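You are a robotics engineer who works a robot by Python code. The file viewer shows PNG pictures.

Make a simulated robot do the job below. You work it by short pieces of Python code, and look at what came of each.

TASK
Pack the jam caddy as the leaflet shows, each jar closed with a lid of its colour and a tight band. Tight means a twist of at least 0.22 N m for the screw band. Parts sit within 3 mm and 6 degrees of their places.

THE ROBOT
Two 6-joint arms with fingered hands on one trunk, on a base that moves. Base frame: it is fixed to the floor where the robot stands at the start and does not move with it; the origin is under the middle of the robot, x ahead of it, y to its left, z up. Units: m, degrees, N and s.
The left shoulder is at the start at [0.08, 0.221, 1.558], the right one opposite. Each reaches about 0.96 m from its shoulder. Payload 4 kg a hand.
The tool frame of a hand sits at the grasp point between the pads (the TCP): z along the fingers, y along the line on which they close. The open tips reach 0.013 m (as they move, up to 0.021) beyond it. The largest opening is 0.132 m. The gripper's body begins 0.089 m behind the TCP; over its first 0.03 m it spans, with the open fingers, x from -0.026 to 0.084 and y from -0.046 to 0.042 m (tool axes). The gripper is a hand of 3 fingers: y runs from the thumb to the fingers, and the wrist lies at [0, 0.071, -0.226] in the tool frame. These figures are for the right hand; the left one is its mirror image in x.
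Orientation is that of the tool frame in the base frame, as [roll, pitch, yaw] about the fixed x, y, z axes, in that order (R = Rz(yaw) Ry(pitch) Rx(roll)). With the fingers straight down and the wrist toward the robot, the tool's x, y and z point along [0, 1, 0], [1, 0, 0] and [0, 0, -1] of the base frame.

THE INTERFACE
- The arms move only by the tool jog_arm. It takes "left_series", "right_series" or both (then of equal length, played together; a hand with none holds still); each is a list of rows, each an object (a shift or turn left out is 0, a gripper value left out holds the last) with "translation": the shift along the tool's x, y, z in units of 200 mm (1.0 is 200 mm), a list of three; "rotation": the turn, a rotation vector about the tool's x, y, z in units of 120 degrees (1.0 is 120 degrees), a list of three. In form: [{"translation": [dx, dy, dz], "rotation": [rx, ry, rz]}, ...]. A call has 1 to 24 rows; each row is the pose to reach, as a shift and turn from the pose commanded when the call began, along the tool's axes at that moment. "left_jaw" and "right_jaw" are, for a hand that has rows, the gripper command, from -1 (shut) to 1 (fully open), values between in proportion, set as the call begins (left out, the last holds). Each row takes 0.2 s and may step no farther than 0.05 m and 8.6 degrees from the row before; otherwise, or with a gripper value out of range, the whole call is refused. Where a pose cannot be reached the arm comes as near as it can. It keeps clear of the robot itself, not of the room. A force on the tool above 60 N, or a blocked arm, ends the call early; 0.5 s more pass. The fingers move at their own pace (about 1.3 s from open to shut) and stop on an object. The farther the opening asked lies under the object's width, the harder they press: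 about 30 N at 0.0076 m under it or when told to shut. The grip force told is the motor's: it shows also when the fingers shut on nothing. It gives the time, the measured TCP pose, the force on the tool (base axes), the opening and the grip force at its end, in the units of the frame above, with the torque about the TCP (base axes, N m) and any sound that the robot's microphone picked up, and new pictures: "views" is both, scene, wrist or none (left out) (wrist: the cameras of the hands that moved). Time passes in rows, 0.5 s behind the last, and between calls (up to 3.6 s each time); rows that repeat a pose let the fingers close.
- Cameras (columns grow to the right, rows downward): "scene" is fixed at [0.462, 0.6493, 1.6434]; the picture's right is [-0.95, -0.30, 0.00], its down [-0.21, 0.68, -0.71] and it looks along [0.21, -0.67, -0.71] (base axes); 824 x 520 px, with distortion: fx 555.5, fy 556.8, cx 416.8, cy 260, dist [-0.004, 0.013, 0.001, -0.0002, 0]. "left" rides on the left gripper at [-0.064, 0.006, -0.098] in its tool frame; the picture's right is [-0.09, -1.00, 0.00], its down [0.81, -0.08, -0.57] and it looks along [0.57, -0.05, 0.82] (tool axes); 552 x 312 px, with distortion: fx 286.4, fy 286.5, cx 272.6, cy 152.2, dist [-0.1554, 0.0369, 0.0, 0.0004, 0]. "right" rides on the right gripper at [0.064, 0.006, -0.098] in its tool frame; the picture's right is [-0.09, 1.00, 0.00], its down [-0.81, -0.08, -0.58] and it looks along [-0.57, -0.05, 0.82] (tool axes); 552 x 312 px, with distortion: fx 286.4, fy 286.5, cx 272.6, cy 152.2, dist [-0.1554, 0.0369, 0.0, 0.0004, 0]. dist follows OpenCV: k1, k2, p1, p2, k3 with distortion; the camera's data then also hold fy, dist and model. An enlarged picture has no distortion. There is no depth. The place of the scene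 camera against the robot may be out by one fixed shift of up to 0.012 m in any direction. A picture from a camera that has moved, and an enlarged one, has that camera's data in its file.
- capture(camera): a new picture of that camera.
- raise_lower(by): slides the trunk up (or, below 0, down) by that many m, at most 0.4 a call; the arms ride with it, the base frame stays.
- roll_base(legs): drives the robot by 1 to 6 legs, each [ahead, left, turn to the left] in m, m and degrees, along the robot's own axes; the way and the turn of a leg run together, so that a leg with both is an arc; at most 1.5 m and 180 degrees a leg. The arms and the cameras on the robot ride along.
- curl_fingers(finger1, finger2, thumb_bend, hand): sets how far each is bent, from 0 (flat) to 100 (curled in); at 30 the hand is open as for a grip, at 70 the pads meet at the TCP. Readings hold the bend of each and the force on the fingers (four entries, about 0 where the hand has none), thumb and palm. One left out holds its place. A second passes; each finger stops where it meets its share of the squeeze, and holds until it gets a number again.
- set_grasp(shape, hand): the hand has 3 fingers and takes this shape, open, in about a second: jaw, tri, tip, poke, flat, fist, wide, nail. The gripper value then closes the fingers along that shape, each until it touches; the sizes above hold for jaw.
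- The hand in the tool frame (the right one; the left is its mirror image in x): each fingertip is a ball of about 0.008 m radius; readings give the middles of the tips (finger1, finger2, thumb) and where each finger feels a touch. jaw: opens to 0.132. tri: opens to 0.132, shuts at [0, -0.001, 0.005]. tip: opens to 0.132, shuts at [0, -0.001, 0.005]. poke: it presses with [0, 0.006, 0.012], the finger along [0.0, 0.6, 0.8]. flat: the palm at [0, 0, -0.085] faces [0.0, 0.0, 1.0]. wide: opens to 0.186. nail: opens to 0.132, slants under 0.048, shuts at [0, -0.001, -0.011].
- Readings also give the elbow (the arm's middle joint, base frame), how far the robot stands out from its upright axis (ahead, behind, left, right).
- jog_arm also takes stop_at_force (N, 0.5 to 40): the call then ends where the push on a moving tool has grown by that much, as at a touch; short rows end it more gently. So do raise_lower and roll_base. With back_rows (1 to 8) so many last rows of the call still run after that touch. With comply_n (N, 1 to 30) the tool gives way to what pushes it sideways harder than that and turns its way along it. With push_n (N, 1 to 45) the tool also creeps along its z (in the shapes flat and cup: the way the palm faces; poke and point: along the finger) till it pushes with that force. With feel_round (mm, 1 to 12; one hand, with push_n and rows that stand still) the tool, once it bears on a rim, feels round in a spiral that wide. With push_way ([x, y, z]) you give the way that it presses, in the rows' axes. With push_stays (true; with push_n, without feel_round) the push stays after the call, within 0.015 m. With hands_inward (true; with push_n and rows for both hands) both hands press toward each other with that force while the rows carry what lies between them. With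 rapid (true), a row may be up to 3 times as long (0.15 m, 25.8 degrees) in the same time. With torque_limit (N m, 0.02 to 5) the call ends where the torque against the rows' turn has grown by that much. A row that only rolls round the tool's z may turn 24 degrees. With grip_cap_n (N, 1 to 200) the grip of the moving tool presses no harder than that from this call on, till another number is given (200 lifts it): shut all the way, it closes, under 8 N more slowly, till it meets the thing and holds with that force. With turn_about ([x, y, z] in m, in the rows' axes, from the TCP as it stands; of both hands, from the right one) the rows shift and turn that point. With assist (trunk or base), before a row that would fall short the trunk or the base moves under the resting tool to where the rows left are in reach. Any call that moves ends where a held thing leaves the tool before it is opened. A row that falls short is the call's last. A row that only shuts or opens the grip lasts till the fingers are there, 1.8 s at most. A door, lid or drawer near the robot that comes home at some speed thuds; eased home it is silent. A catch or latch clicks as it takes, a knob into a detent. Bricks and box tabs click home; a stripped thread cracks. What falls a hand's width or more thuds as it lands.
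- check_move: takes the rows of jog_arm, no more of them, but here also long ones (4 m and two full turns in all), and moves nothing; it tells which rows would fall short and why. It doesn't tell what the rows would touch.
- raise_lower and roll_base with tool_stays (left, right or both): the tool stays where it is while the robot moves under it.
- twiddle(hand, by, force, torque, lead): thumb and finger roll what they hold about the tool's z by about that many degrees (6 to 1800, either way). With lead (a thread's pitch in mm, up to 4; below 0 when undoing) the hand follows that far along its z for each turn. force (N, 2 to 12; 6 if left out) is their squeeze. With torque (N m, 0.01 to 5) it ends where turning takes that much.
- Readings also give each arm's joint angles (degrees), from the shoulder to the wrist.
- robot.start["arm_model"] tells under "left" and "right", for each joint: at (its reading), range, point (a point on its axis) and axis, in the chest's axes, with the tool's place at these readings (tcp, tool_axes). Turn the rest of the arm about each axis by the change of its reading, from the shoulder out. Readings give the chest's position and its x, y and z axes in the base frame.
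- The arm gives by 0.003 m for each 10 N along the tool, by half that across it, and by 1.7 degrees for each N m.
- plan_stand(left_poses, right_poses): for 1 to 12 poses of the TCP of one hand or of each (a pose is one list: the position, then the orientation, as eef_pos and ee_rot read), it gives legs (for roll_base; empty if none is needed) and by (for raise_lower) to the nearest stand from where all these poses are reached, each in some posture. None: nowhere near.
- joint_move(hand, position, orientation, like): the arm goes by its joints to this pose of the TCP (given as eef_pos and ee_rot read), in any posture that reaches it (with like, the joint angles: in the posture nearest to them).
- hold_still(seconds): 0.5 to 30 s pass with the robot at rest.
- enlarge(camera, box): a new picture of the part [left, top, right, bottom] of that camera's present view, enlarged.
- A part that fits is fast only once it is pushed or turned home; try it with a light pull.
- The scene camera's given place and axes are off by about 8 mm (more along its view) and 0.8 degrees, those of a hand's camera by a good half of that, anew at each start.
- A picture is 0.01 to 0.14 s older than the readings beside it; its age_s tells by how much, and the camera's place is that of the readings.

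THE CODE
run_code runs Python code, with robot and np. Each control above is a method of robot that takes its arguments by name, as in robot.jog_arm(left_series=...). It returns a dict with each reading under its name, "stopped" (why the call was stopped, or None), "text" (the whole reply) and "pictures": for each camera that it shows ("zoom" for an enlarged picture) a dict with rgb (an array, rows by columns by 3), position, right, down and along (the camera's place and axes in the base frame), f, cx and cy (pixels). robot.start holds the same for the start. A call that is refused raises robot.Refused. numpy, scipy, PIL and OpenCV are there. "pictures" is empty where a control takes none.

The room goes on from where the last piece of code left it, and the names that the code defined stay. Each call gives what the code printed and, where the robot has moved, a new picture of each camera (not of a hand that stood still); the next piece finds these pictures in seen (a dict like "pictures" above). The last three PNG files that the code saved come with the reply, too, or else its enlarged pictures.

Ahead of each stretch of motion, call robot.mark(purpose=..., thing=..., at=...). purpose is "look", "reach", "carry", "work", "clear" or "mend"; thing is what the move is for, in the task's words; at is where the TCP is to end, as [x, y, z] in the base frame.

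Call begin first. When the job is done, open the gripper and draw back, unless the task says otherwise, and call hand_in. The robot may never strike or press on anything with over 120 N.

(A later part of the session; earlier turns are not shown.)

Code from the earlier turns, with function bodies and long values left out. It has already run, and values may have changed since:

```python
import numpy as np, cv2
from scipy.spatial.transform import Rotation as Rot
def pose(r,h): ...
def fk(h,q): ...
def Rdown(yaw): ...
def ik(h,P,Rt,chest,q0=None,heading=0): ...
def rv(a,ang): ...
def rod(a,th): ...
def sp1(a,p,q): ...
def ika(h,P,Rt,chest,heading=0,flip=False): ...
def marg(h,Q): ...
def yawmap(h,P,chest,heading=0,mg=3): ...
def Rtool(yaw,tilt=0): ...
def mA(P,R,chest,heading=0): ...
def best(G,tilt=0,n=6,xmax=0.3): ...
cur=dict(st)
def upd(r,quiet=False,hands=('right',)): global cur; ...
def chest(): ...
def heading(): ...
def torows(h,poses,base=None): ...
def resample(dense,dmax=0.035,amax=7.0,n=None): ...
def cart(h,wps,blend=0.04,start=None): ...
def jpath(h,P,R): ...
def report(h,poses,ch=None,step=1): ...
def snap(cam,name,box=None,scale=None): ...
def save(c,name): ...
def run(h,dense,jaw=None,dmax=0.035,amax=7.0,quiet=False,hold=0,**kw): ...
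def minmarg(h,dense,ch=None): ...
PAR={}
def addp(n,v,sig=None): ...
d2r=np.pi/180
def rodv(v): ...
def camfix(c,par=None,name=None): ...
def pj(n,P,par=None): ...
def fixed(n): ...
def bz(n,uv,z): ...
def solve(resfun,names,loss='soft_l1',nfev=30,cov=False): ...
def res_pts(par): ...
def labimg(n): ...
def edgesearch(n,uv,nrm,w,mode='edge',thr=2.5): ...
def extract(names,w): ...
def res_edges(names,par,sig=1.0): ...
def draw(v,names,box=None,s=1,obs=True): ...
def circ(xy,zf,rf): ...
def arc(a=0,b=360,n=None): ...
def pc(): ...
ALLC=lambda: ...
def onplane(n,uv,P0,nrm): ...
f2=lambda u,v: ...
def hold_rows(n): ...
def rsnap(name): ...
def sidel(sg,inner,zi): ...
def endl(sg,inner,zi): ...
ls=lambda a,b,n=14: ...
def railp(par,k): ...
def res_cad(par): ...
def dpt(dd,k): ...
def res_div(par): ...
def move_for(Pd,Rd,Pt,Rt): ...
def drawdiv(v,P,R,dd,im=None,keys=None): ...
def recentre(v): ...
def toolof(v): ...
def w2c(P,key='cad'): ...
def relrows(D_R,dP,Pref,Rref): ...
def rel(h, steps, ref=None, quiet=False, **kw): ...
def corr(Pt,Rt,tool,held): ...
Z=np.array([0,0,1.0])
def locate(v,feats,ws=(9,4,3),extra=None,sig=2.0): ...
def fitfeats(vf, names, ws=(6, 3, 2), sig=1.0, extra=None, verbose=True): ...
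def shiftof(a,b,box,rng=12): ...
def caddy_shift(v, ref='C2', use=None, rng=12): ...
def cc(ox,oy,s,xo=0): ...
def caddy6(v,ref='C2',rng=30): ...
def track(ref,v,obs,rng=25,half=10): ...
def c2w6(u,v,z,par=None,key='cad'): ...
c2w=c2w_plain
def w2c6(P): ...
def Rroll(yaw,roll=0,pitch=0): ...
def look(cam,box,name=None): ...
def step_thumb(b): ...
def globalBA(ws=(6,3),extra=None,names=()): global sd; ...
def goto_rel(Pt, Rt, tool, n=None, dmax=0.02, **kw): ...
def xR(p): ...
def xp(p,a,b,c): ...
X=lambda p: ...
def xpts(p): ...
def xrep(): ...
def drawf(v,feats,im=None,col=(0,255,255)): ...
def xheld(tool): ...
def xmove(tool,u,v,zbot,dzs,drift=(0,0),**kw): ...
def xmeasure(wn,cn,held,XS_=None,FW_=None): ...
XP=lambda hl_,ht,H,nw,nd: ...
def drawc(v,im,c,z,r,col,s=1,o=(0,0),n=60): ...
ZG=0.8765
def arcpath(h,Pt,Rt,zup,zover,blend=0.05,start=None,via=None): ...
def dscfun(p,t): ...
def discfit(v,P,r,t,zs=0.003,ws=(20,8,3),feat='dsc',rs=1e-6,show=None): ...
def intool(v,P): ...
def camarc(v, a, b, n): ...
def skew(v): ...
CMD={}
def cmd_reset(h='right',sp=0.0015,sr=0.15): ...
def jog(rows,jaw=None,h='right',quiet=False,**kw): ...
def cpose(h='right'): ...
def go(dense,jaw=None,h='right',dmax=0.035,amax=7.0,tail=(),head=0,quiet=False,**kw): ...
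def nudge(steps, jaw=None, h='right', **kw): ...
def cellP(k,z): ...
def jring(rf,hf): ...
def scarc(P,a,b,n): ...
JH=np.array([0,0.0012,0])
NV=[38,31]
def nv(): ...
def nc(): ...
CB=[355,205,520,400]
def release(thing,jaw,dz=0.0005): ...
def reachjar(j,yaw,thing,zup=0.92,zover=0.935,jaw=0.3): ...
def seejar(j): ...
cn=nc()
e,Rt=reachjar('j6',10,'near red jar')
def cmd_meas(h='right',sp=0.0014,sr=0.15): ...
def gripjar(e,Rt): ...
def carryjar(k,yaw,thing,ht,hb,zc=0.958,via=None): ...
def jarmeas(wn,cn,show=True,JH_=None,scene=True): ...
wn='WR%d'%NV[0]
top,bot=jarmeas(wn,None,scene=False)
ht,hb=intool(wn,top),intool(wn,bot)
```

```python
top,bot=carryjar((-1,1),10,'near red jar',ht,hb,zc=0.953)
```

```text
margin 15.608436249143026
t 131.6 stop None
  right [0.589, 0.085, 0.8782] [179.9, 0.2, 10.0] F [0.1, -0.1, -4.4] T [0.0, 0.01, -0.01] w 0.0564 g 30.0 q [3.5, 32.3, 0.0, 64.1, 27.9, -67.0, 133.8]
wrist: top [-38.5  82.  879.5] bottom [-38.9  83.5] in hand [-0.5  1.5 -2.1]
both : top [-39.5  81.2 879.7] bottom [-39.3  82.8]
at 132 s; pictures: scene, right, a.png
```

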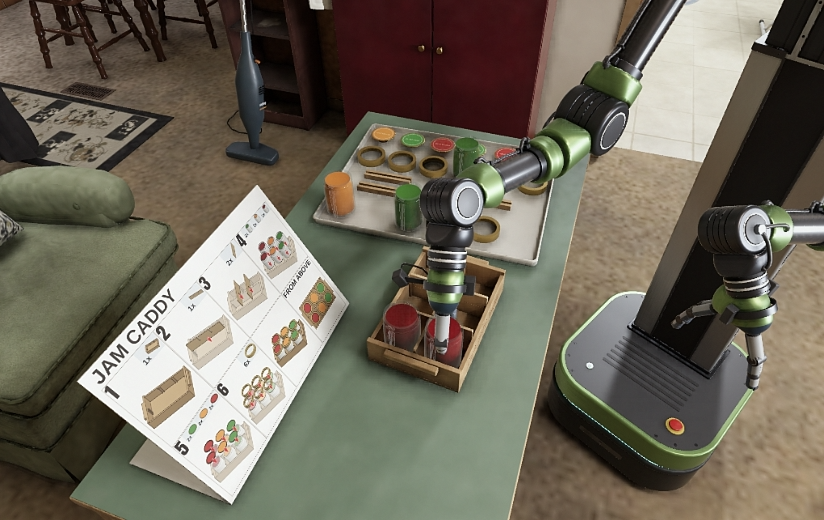

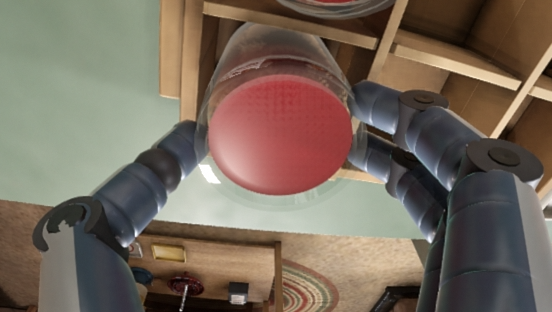

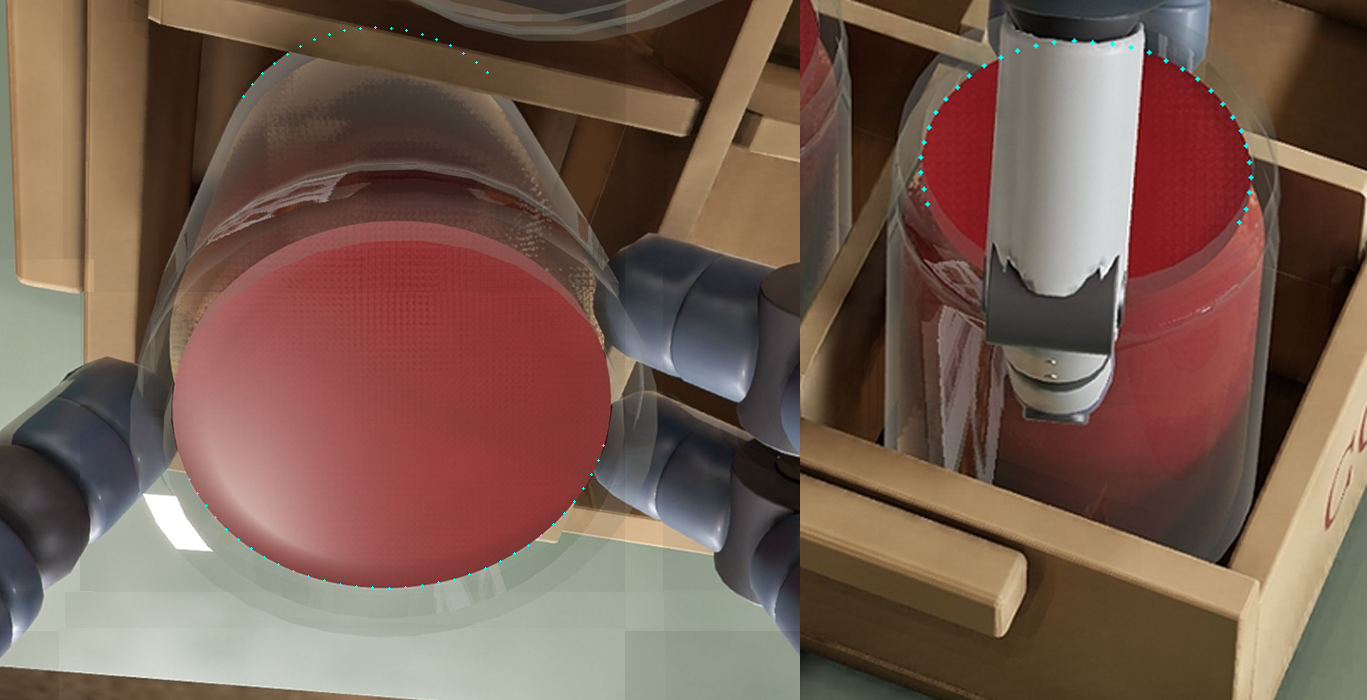

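```python
def setjar(k,top,ht,hb,thing,jaw=0.25):
    R=cpose()[1];bot=top+R@(hb-ht)
    d=cellP(k,0)-bot;d[2]=0;n=np.linalg.norm(d)
    d=d*max(0.6,1-0.0008/n) if n>0.0006 else d*0
    dz=top[2]-0.8757+0.0008
    print('corr',np.round(d*1000,1),round(dz*1000,1))
    nudge([d-Z*dz*0.2,d-Z*dz*0.55,d-Z*dz*0.85,d-Z*dz])
    release(thing,jaw,dz=0.0)
    wn=nv();rsnap(wn);cn=nc();snap('scene',cn,CB);top,_=jarmeas(wn,cn,show=False,JH_=ht)
    JAR[k]=top;return top
JAR={(1,1):c2w(0.0411,0.0813,0.8754)}
setjar((-1,1),top,ht,hb,'near red jar',jaw=0.25)
e,Rt=reachjar('j1',-20,'far orange jar',zup=0.915,zover=0.94)
```

```text
corr [-0.6  0.5  0. ] 4.8
t 132.7 stop None
  right [0.5873, 0.0865, 0.8733] [179.8, 0.2, 10.0] F [0.6, 0.1, -1.1] T [-0.1, -0.01, 0.0] w 0.0564 g 29.7 q [3.3, 32.4, 0.0, 63.3, 27.9, -66.3, 133.6]
t 133.9 stop None
  right [0.586, 0.0866, 0.8724] [179.9, 0.2, 10.0] F [-0.4, 0.0, -0.4] T [-0.01, 0.01, 0.01] w 0.0805 g 0.0 q [3.3, 32.5, 0.0, 63.0, 28.0, -66.1, 133.5]
wrist: top [-41.5  82.8 875.1] bottom [-40.2  82.2] in hand [-0.8  0.7 -2.6]
both : top [-41.   83.  875.3] bottom [-40.2  82.3]
margin 35.4199782815529
t 138.0 stop None
  right [0.9298, -0.2607, 0.8769] [179.9, -0.2, -19.8] F [0.3, 0.2, -0.2] T [0.04, 0.0, 0.01] w 0.0841 g 0.0 q [47.7, 43.8, 0.0, 44.0, 35.3, -67.1, 115.6]
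fit n 45 med 0.02 {'dsc': [0.16, 0.07, 0.16]}
jar [ 0.9295 -0.2588  0.8751] in tool [-0.5 -1.5  2.1]
at 138 s; pictures: scene, right, a.png
```

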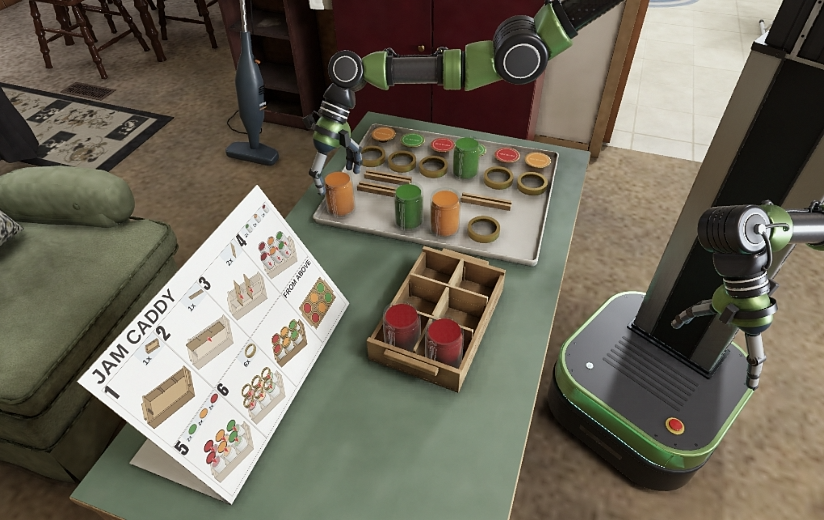

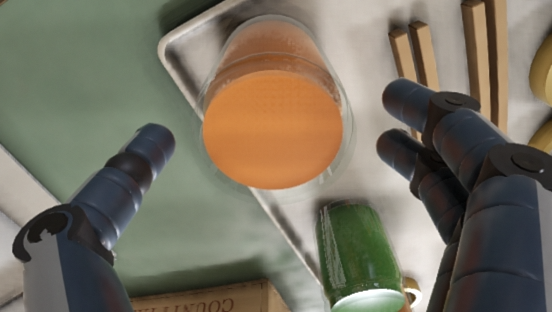

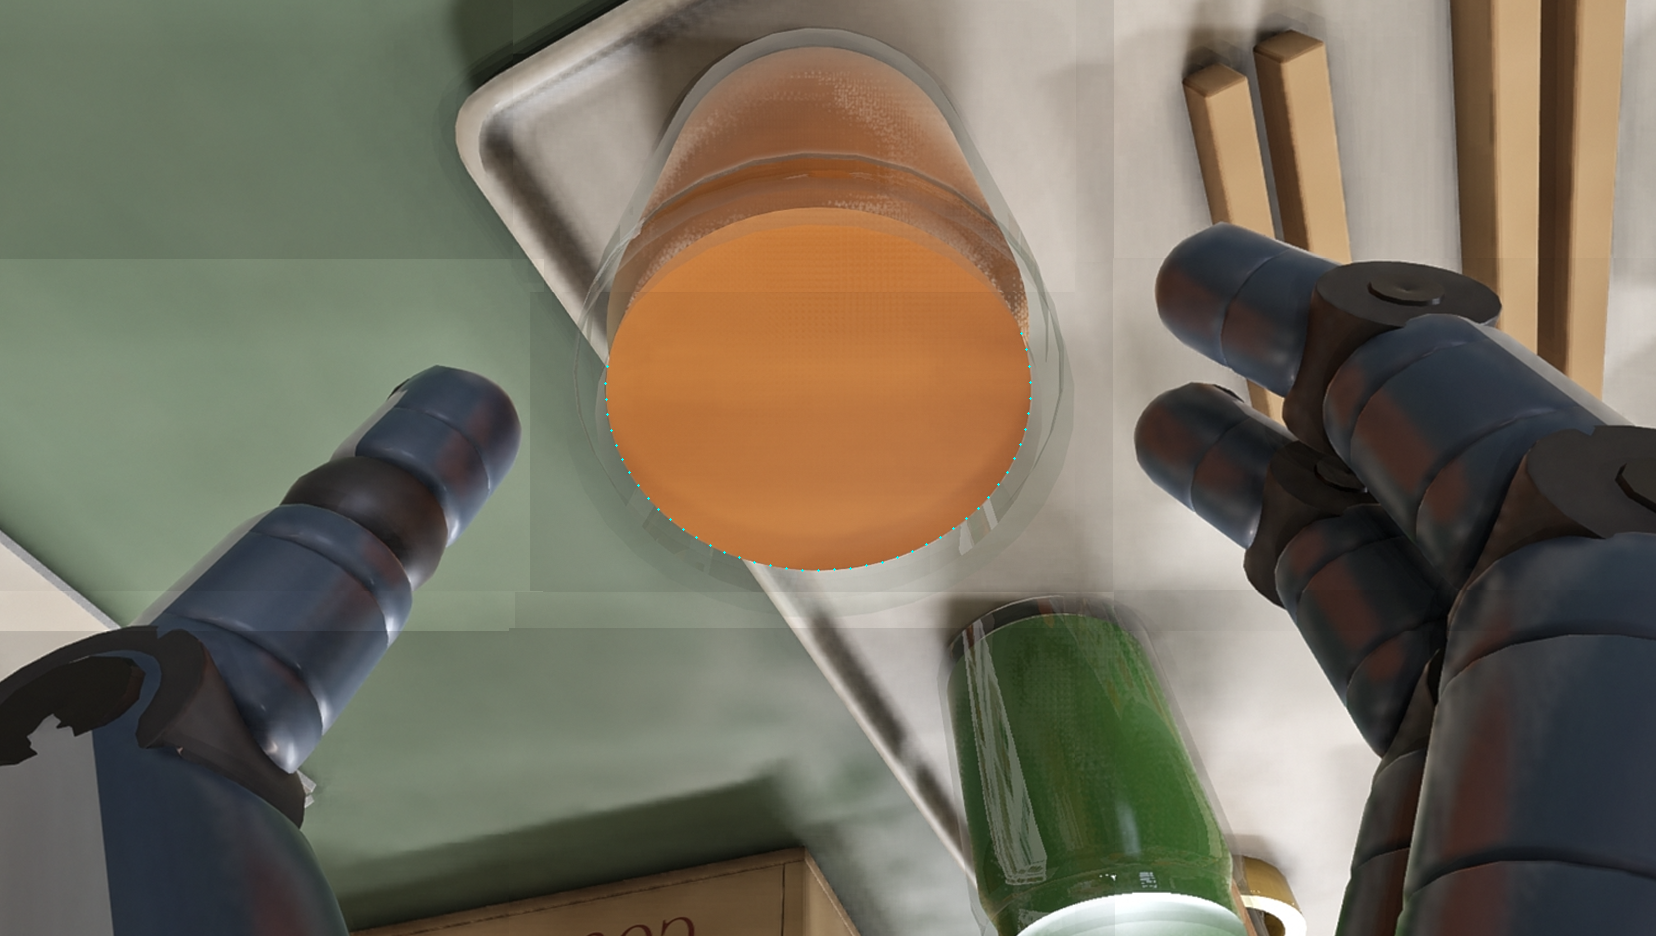

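```python
ht,hb=gripjar(e,Rt);print(ht,hb)
assert np.linalg.norm((ht-hb)[:2])<0.003
top,bot=carryjar((1,0),38.6,'far orange jar',ht,hb,zc=0.957)
```

```text
t 139.0 stop None
  right [0.9288, -0.2559, 0.8768] [179.9, -0.3, -19.8] F [0.7, -0.8, -0.3] T [-0.02, 0.03, 0.0] w 0.0756 g 0.1 q [47.4, 44.0, 0.0, 43.5, 35.3, -66.7, 115.7]
t 141.1 stop None
  right [0.9285, -0.256, 0.8764] [179.8, -0.3, -19.8] F [0.1, -0.3, -2.3] T [-0.02, -0.01, 0.0] w 0.0564 g 30.1 q [47.3, 43.8, 0.0, 44.0, 35.1, -66.9, 115.9]
[[0.0122, 0.0373, 0.0048], [-0.0119, 0.0373, 0.005], [-0.0004, -0.0361, 0.0029]] [16.0, 15.1, 0.0, 0.0, 31.0, 0.0]
wrist: top [ 338.3 -219.5  875.3] bottom [ 338.3 -218.1] in hand [0.7 1.7 0.9]
[0.0007 0.0017 0.0009] [0.0004 0.0004 0.0009]
margin 14.715937768339671
t 146.3 stop None
  right [0.6577, -0.0066, 0.881] [180.0, 0.1, 38.4] F [0.6, 0.7, -5.0] T [-0.01, 0.01, -0.03] w 0.0567 g 30.6 q [16.1, 32.8, 0.0, 64.1, 39.7, -90.8, 99.6]
wrist: top [ 42.1  -1.5 880.5] bottom [40.6 -0.6] in hand [0.7 1.8 0.9]
both : top [ 42.5  -1.5 880.7] bottom [40.8 -0.8]
at 146 s; pictures: scene, right, a.png
```

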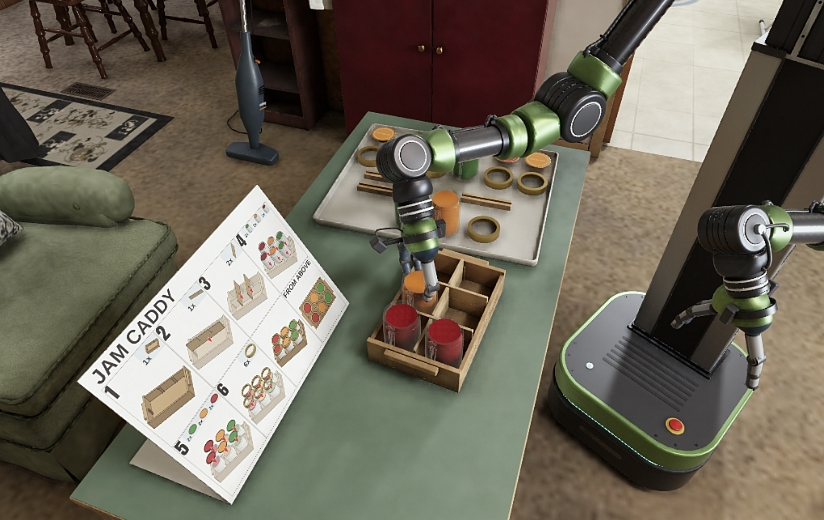

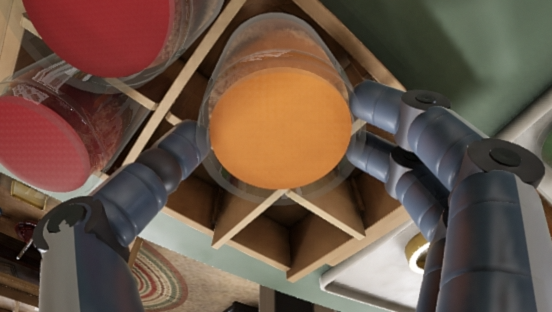

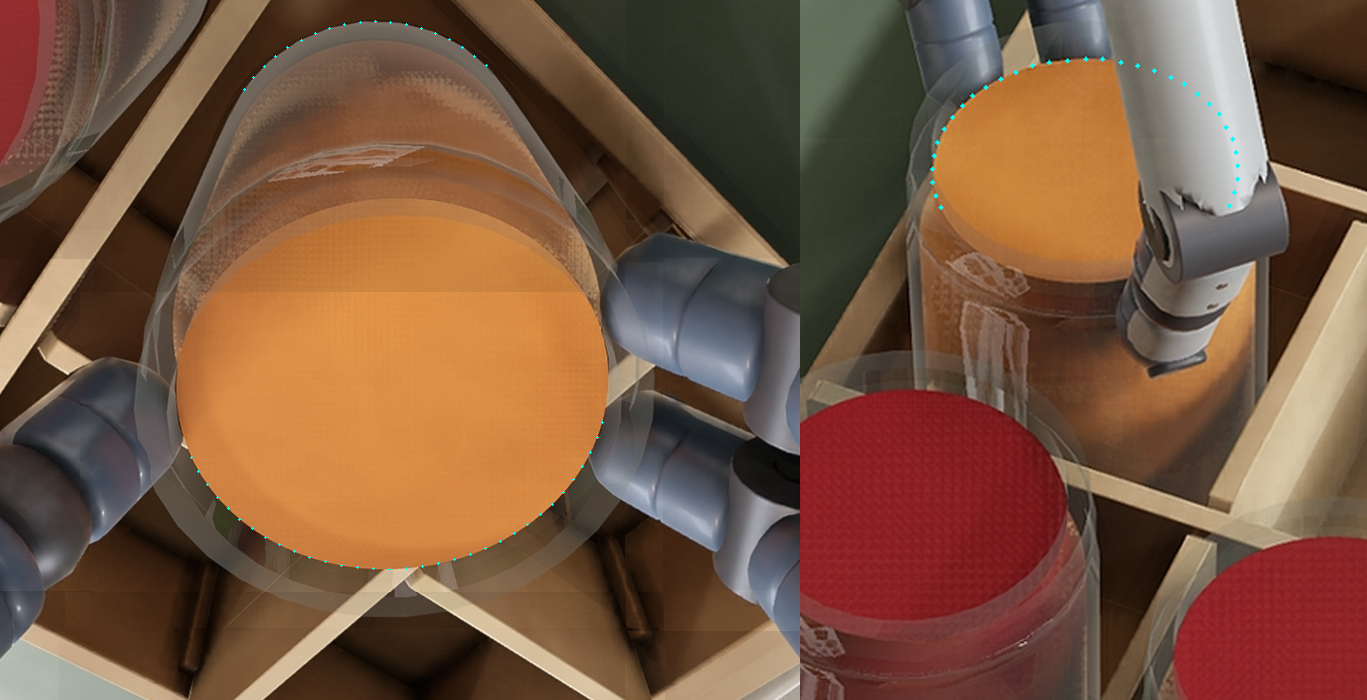

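```python
setjar((1,0),top,ht,hb,'far orange jar',jaw=0.22)
e,Rt=reachjar('j4',22,'near orange jar',zup=0.915,zover=0.93)
```

```text
corr [-0.   0.5  0. ] 5.8
t 147.4 stop None
  right [0.6572, -0.0068, 0.8761] [180.0, 0.0, 38.4] F [0.0, -0.8, -1.2] T [-0.1, -0.07, -0.06] w 0.0567 g 29.3 q [16.0, 32.9, 0.0, 63.0, 39.6, -90.0, 99.0]
t 148.6 stop None
  right [0.6588, -0.0054, 0.8752] [180.0, 0.0, 38.4] F [0.0, -0.2, -1.1] T [0.0, -0.04, 0.01] w 0.0789 g 0.0 q [16.0, 33.0, 0.0, 62.6, 39.7, -89.8, 98.8]
wrist: top [ 41.5   0.5 875.3] bottom [41.5  0.6] in hand [0.2 0.7 0.2]
both : top [ 40.9   0.1 875. ] bottom [41.1  0.4]
margin 5.766088434825392
t 151.4 stop None
  right [0.6764, -0.2602, 0.8779] [180.0, 0.1, 22.1] F [1.4, 0.0, -0.9] T [0.0, -0.01, -0.06] w 0.0847 g 0.0 q [41.1, 9.2, 0.0, 98.5, 41.5, -104.5, 100.3]
fit n 45 med 0.23 {'dsc': [0.15, 0.07, 0.15]}
jar [ 0.6772 -0.2614  0.8755] in tool [0.9 1.9 2.6]
at 151 s; pictures: scene, right, a.png
```

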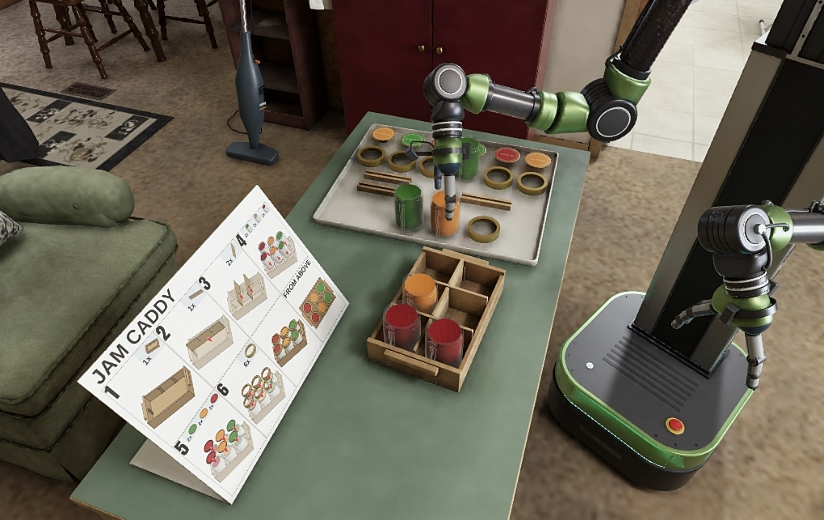

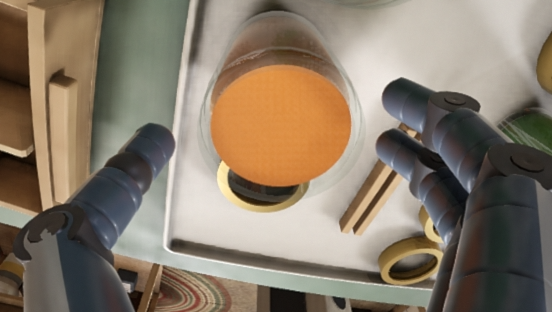

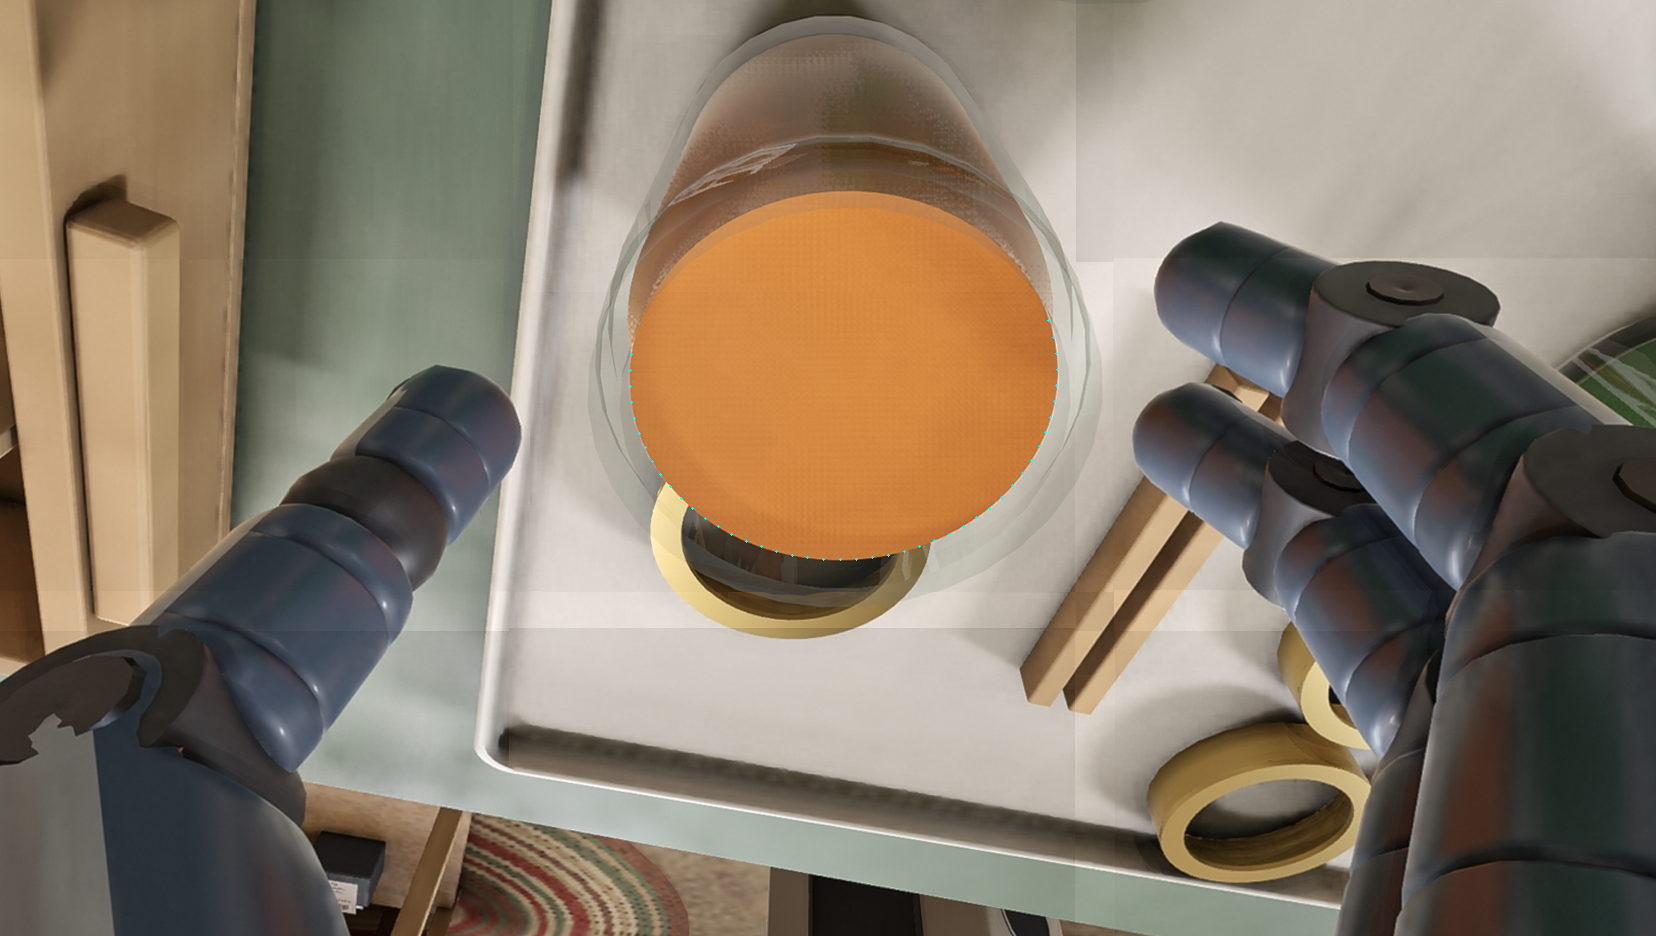

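```python
ht,hb=gripjar(e,Rt);print(ht,hb)
assert np.linalg.norm((ht-hb)[:2])<0.003
top,bot=carryjar((-1,0),38.6,'near orange jar',ht,hb,zc=0.955,via=[(c2w(-0.043,-0.09,0.962),Rdown(28))])
```

```text
t 153.3 stop None
  right [0.6759, -0.2586, 0.8766] [179.7, 0.1, 22.0] F [0.2, -0.3, 0.6] T [-0.13, -0.06, 0.04] w 0.0569 g 30.1 q [41.0, 9.1, 0.0, 98.5, 41.3, -104.5, 100.3]
[[0.0122, 0.0395, 0.0042], [-0.011, 0.0381, 0.0052], [0.0003, -0.0353, 0.003]] [15.1, 15.0, 0.1, 0.0, 29.5, 0.0]
wrist: top [  88.8 -251.2  875.5] bottom [  88.3 -249.7] in hand [1.1 2.9 1.3]
[0.0011 0.0029 0.0013] [0.0013 0.0013 0.0013]
margin 3.899497036638877
t 157.7 stop None
  right [0.5749, 0.0038, 0.881] [-179.9, 0.0, 38.6] F [-0.5, 0.4, -3.9] T [0.03, 0.01, -0.03] w 0.0569 g 29.7 q [8.7, 24.3, 0.0, 77.5, 38.5, -90.0, 108.2]
wrist: top [-40.5   0.2 879.6] bottom [-43.2   1.3] in hand [1.3 2.9 1.4]
both : top [-41.7  -0.2 878.6] bottom [-43.9   1.5]
at 158 s; pictures: scene, right, a.png
```

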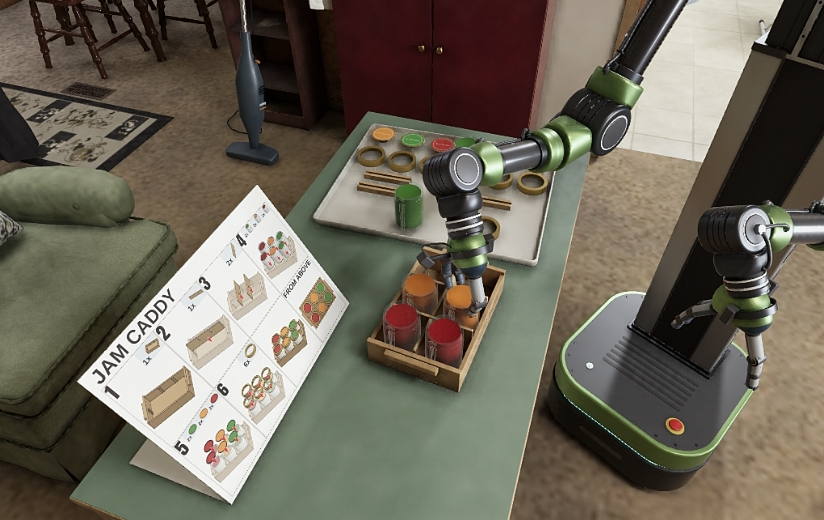

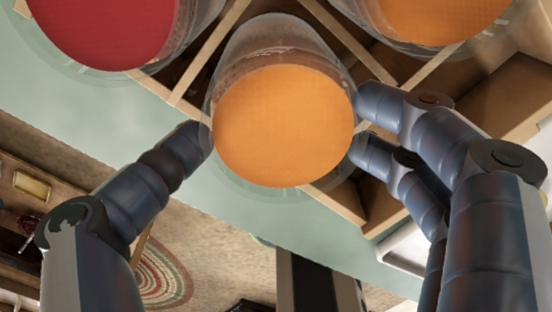

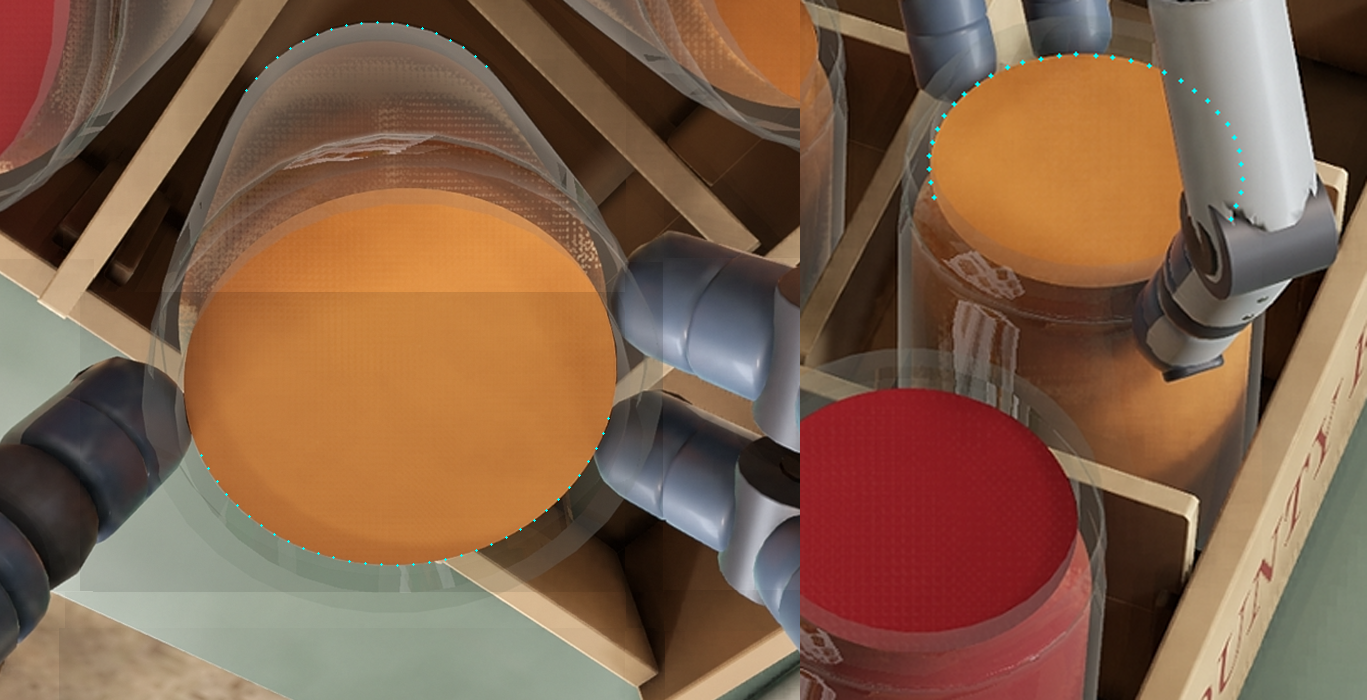

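```python
wn='WR%d'%NV[0];ht,hb=intool(wn,top),intool(wn,bot)
setjar((-1,0),top,ht,hb,'near orange jar',jaw=0.2)
e,Rt=reachjar('j3',22,'far green jar',zup=0.918,zover=0.93)
```

```text
corr [ 1.9 -1.3  0. ] 3.7
t 158.8 stop None
  right [0.5757, 0.0016, 0.877] [-179.9, -0.1, 38.6] F [0.5, 0.2, -3.7] T [-0.01, 0.03, 0.03] w 0.0568 g 30.1 q [9.1, 24.2, 0.0, 77.2, 38.6, -89.8, 107.6]
t 160.3 stop None
  right [0.5756, 0.0018, 0.8771] [-179.9, -0.1, 38.6] F [0.3, 0.9, -0.7] T [0.02, 0.01, -0.04] w 0.0788 g 0.0 q [9.1, 24.3, 0.0, 77.0, 38.6, -89.7, 107.5]
wrist: top [-40.8  -1.1 875.1] bottom [-40.8  -1. ] in hand [0.8 1.  2.3]
both : top [-40.7  -0.7 874.9] bottom [-40.8  -0.7]
margin 7.246036891306829
t 163.3 stop None
  right [0.761, -0.2577, 0.8775] [179.9, 0.1, 22.4] F [-0.4, 0.2, 0.2] T [0.02, 0.02, -0.01] w 0.0851 g 0.1 q [44.2, 21.7, 0.0, 80.9, 41.0, -102.9, 94.3]
fit n 45 med 0.01 {'dsc': [0.15, 0.07, 0.15]}
jar [ 0.761  -0.2602  0.8753] in tool [-0.8  2.3  2.1]
at 163 s; pictures: scene, right, a.png
```

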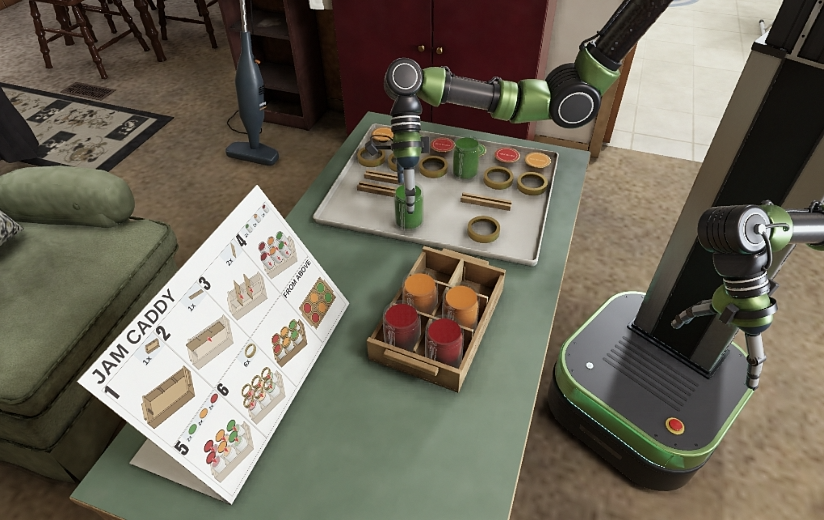

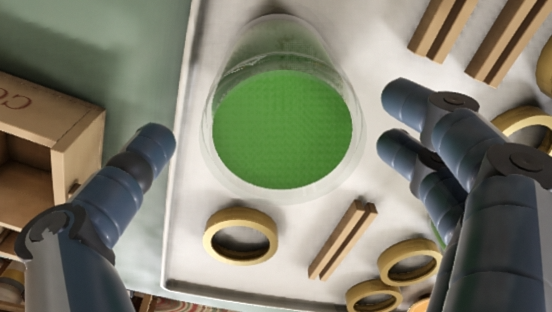

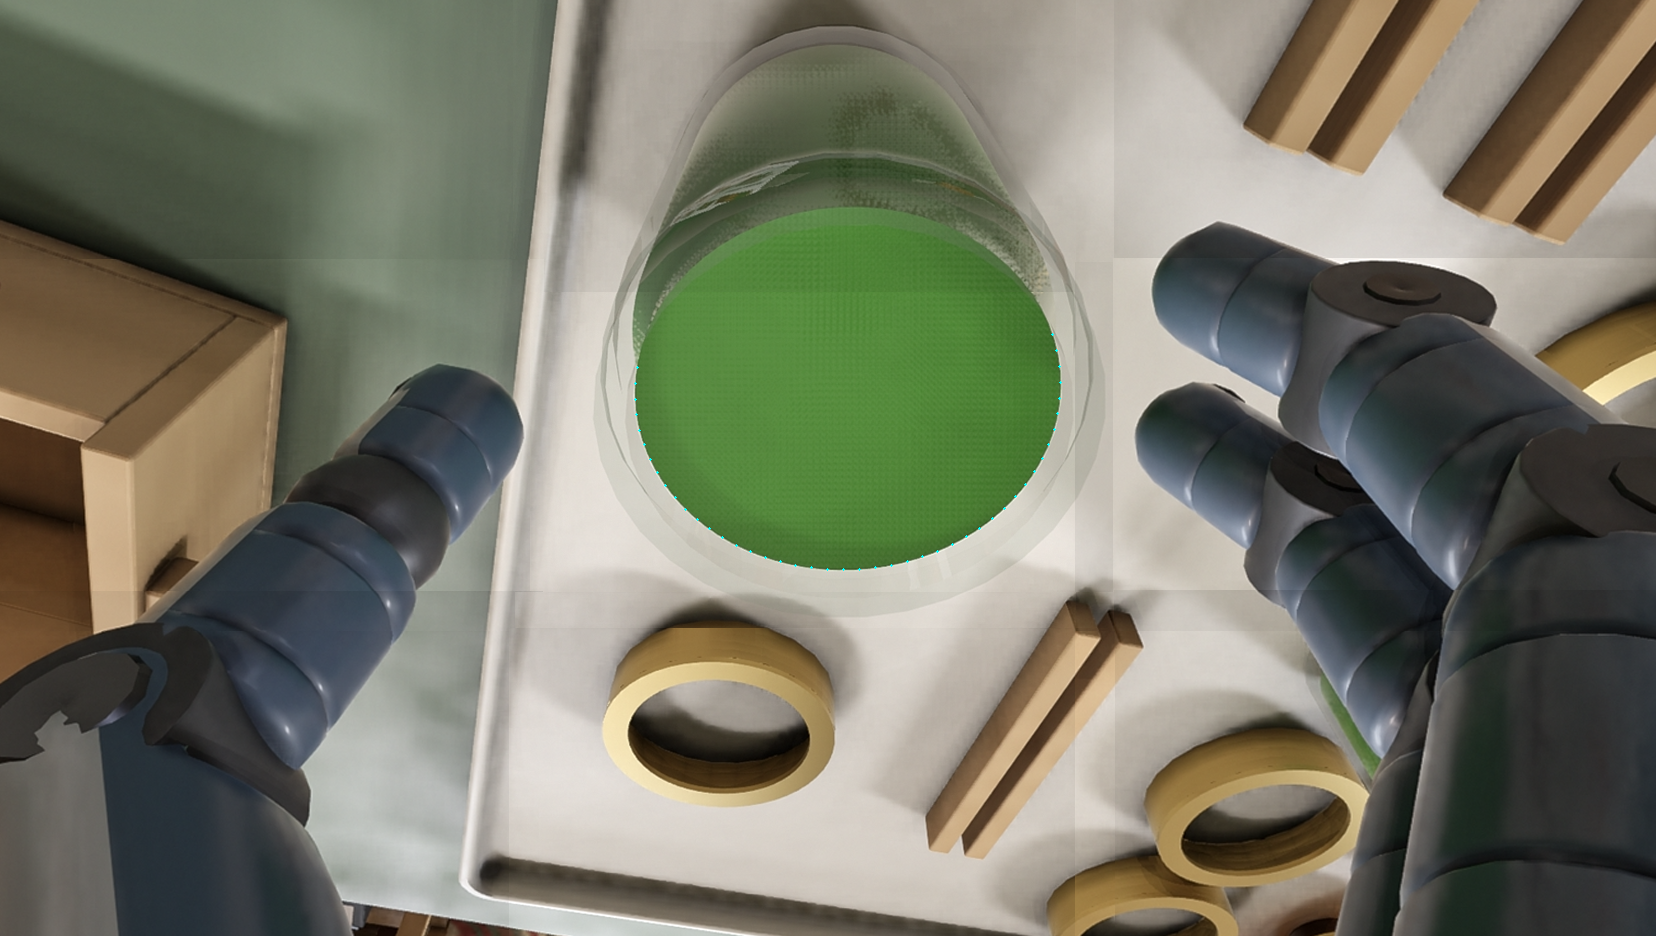

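```python
def gripjar(e,Rt):
    d=Rt@np.array([e[0],e[1]-0.0012,0]);n=np.linalg.norm(d)
    if n>0.002:
        d*=(n-0.0013)/n;nudge([d,d],jaw=0.13)
    jog(hold_rows(1),jaw=-1)
    print(cur['right_fingertips'],cur['right_finger forces'])
    wn=nv();rsnap(wn);top,bot=jarmeas(wn,None,scene=False,show=False)
    assert cur['right_width']>0.05 and cur['right_gripper_force']>20
    return intool(wn,top),intool(wn,bot)
ht,hb=gripjar(e,Rt);print(ht,hb)
assert np.linalg.norm((ht-hb)[:2])<0.003
top,bot=carryjar((1,-1),36,'far green jar',ht,hb,zc=0.953)
```

```text
t 165.1 stop None
  right [0.7611, -0.2577, 0.8756] [179.8, 0.0, 22.4] F [0.0, -1.1, -0.7] T [-0.1, -0.02, 0.04] w 0.0566 g 30.2 q [44.1, 21.5, 0.0, 81.1, 40.8, -102.8, 94.3]
[[0.0123, 0.0386, 0.0052], [-0.0116, 0.038, 0.0043], [-0.0005, -0.0352, 0.0022]] [14.5, 15.0, 0.0, 0.0, 29.4, 0.0]
wrist: top [ 171.5 -240.7  874.7] bottom [ 171.1 -239.8] in hand [-0.1  2.8  0.7]
[-0.0001  0.0028  0.0007] [-0.0001  0.0019  0.0007]
margin 5.349055323845064
t 168.7 stop None
  right [0.6484, -0.0879, 0.8801] [-179.6, 0.1, 36.0] F [-0.9, 0.3, -4.7] T [0.04, 0.01, 0.03] w 0.0565 g 29.9 q [21.6, 21.5, 0.0, 81.7, 40.6, -97.5, 101.4]
wrist: top [ 41.8 -83.7 879.1] bottom [ 40.2 -82. ] in hand [-0.1  2.9  0.8]
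both : top [ 41.7 -83.7 878.9] bottom [ 40.2 -81.9]
at 169 s; pictures: scene, right, a.png
```

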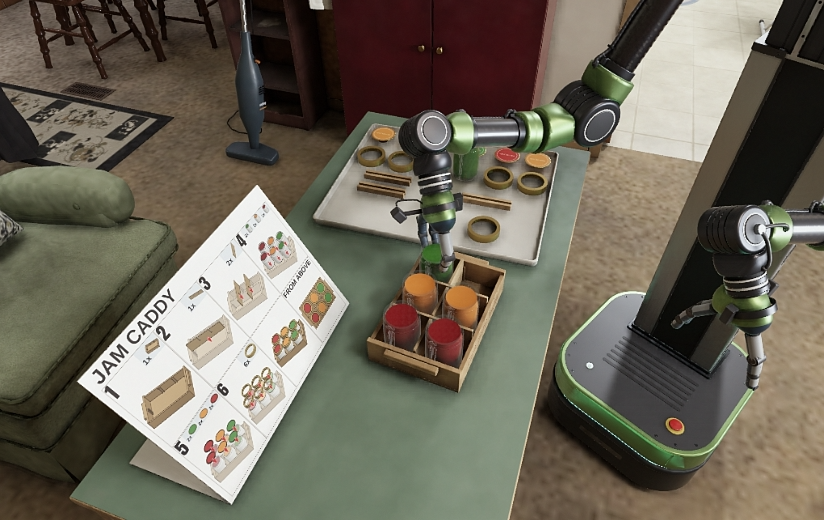

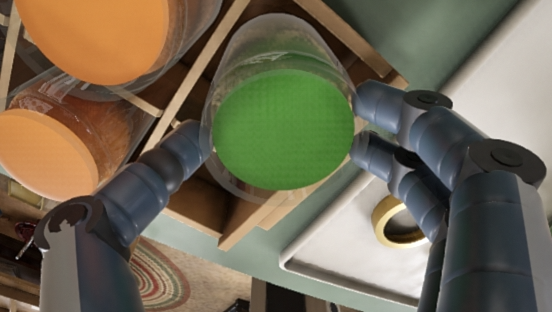

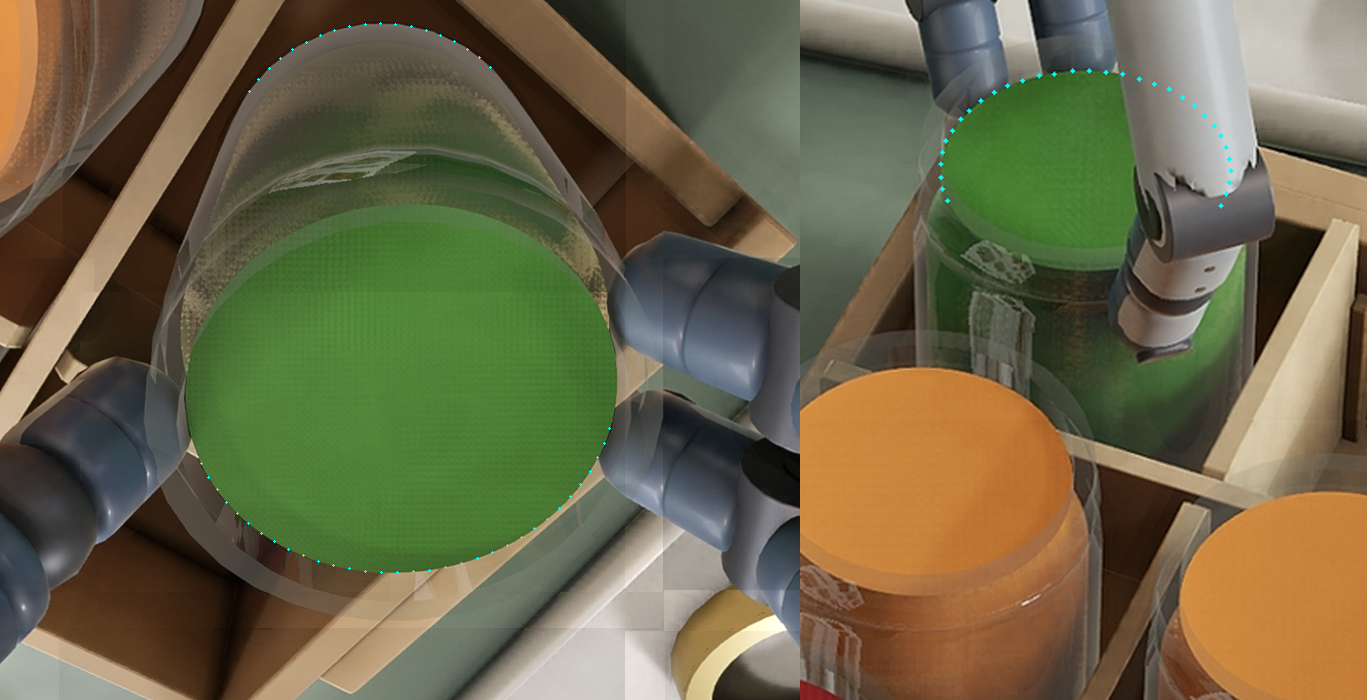

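```python
wn='WR%d'%NV[0];ht,hb=intool(wn,top),intool(wn,bot)
setjar((1,-1),top,ht,hb,'far green jar',jaw=0.2)
e,Rt=reachjar('jb',-25,'second green jar',zup=0.915,zover=0.925)
```

```text
corr [ 0.6 -0.4  0. ] 4.0
t 169.9 stop None
  right [0.6494, -0.0872, 0.8754] [-179.6, 0.0, 36.0] F [-0.4, 0.3, -2.7] T [0.02, 0.02, 0.03] w 0.0565 g 30.0 q [21.8, 21.4, 0.0, 81.2, 40.6, -97.2, 100.9]
t 171.1 stop None
  right [0.6481, -0.0896, 0.8766] [-179.6, 0.0, 36.0] F [-0.3, 0.9, -0.3] T [-0.01, -0.01, 0.0] w 0.0789 g 0.1 q [21.8, 21.4, 0.0, 81.2, 40.6, -97.2, 100.9]
wrist: top [ 41.2 -83.7 875.8] bottom [ 41.  -83.6] in hand [0.5 0.2 1.2]
both : top [ 41.  -83.2 875.1] bottom [ 40.8 -83. ]
margin 13.053828336864115
t 174.6 stop None
  right [0.6811, -0.4758, 0.8765] [179.9, 0.0, -25.0] F [0.1, -0.3, -0.4] T [-0.01, 0.0, 0.02] w 0.0846 g 0.0 q [71.5, -1.7, 0.0, 111.1, 38.6, -95.7, 113.7]
fit n 45 med 0.06 {'dsc': [0.15, 0.08, 0.16]}
jar [ 0.6807 -0.4771  0.8759] in tool [0.7 1.7 1.1]
at 175 s; pictures: scene, right, a.png
```

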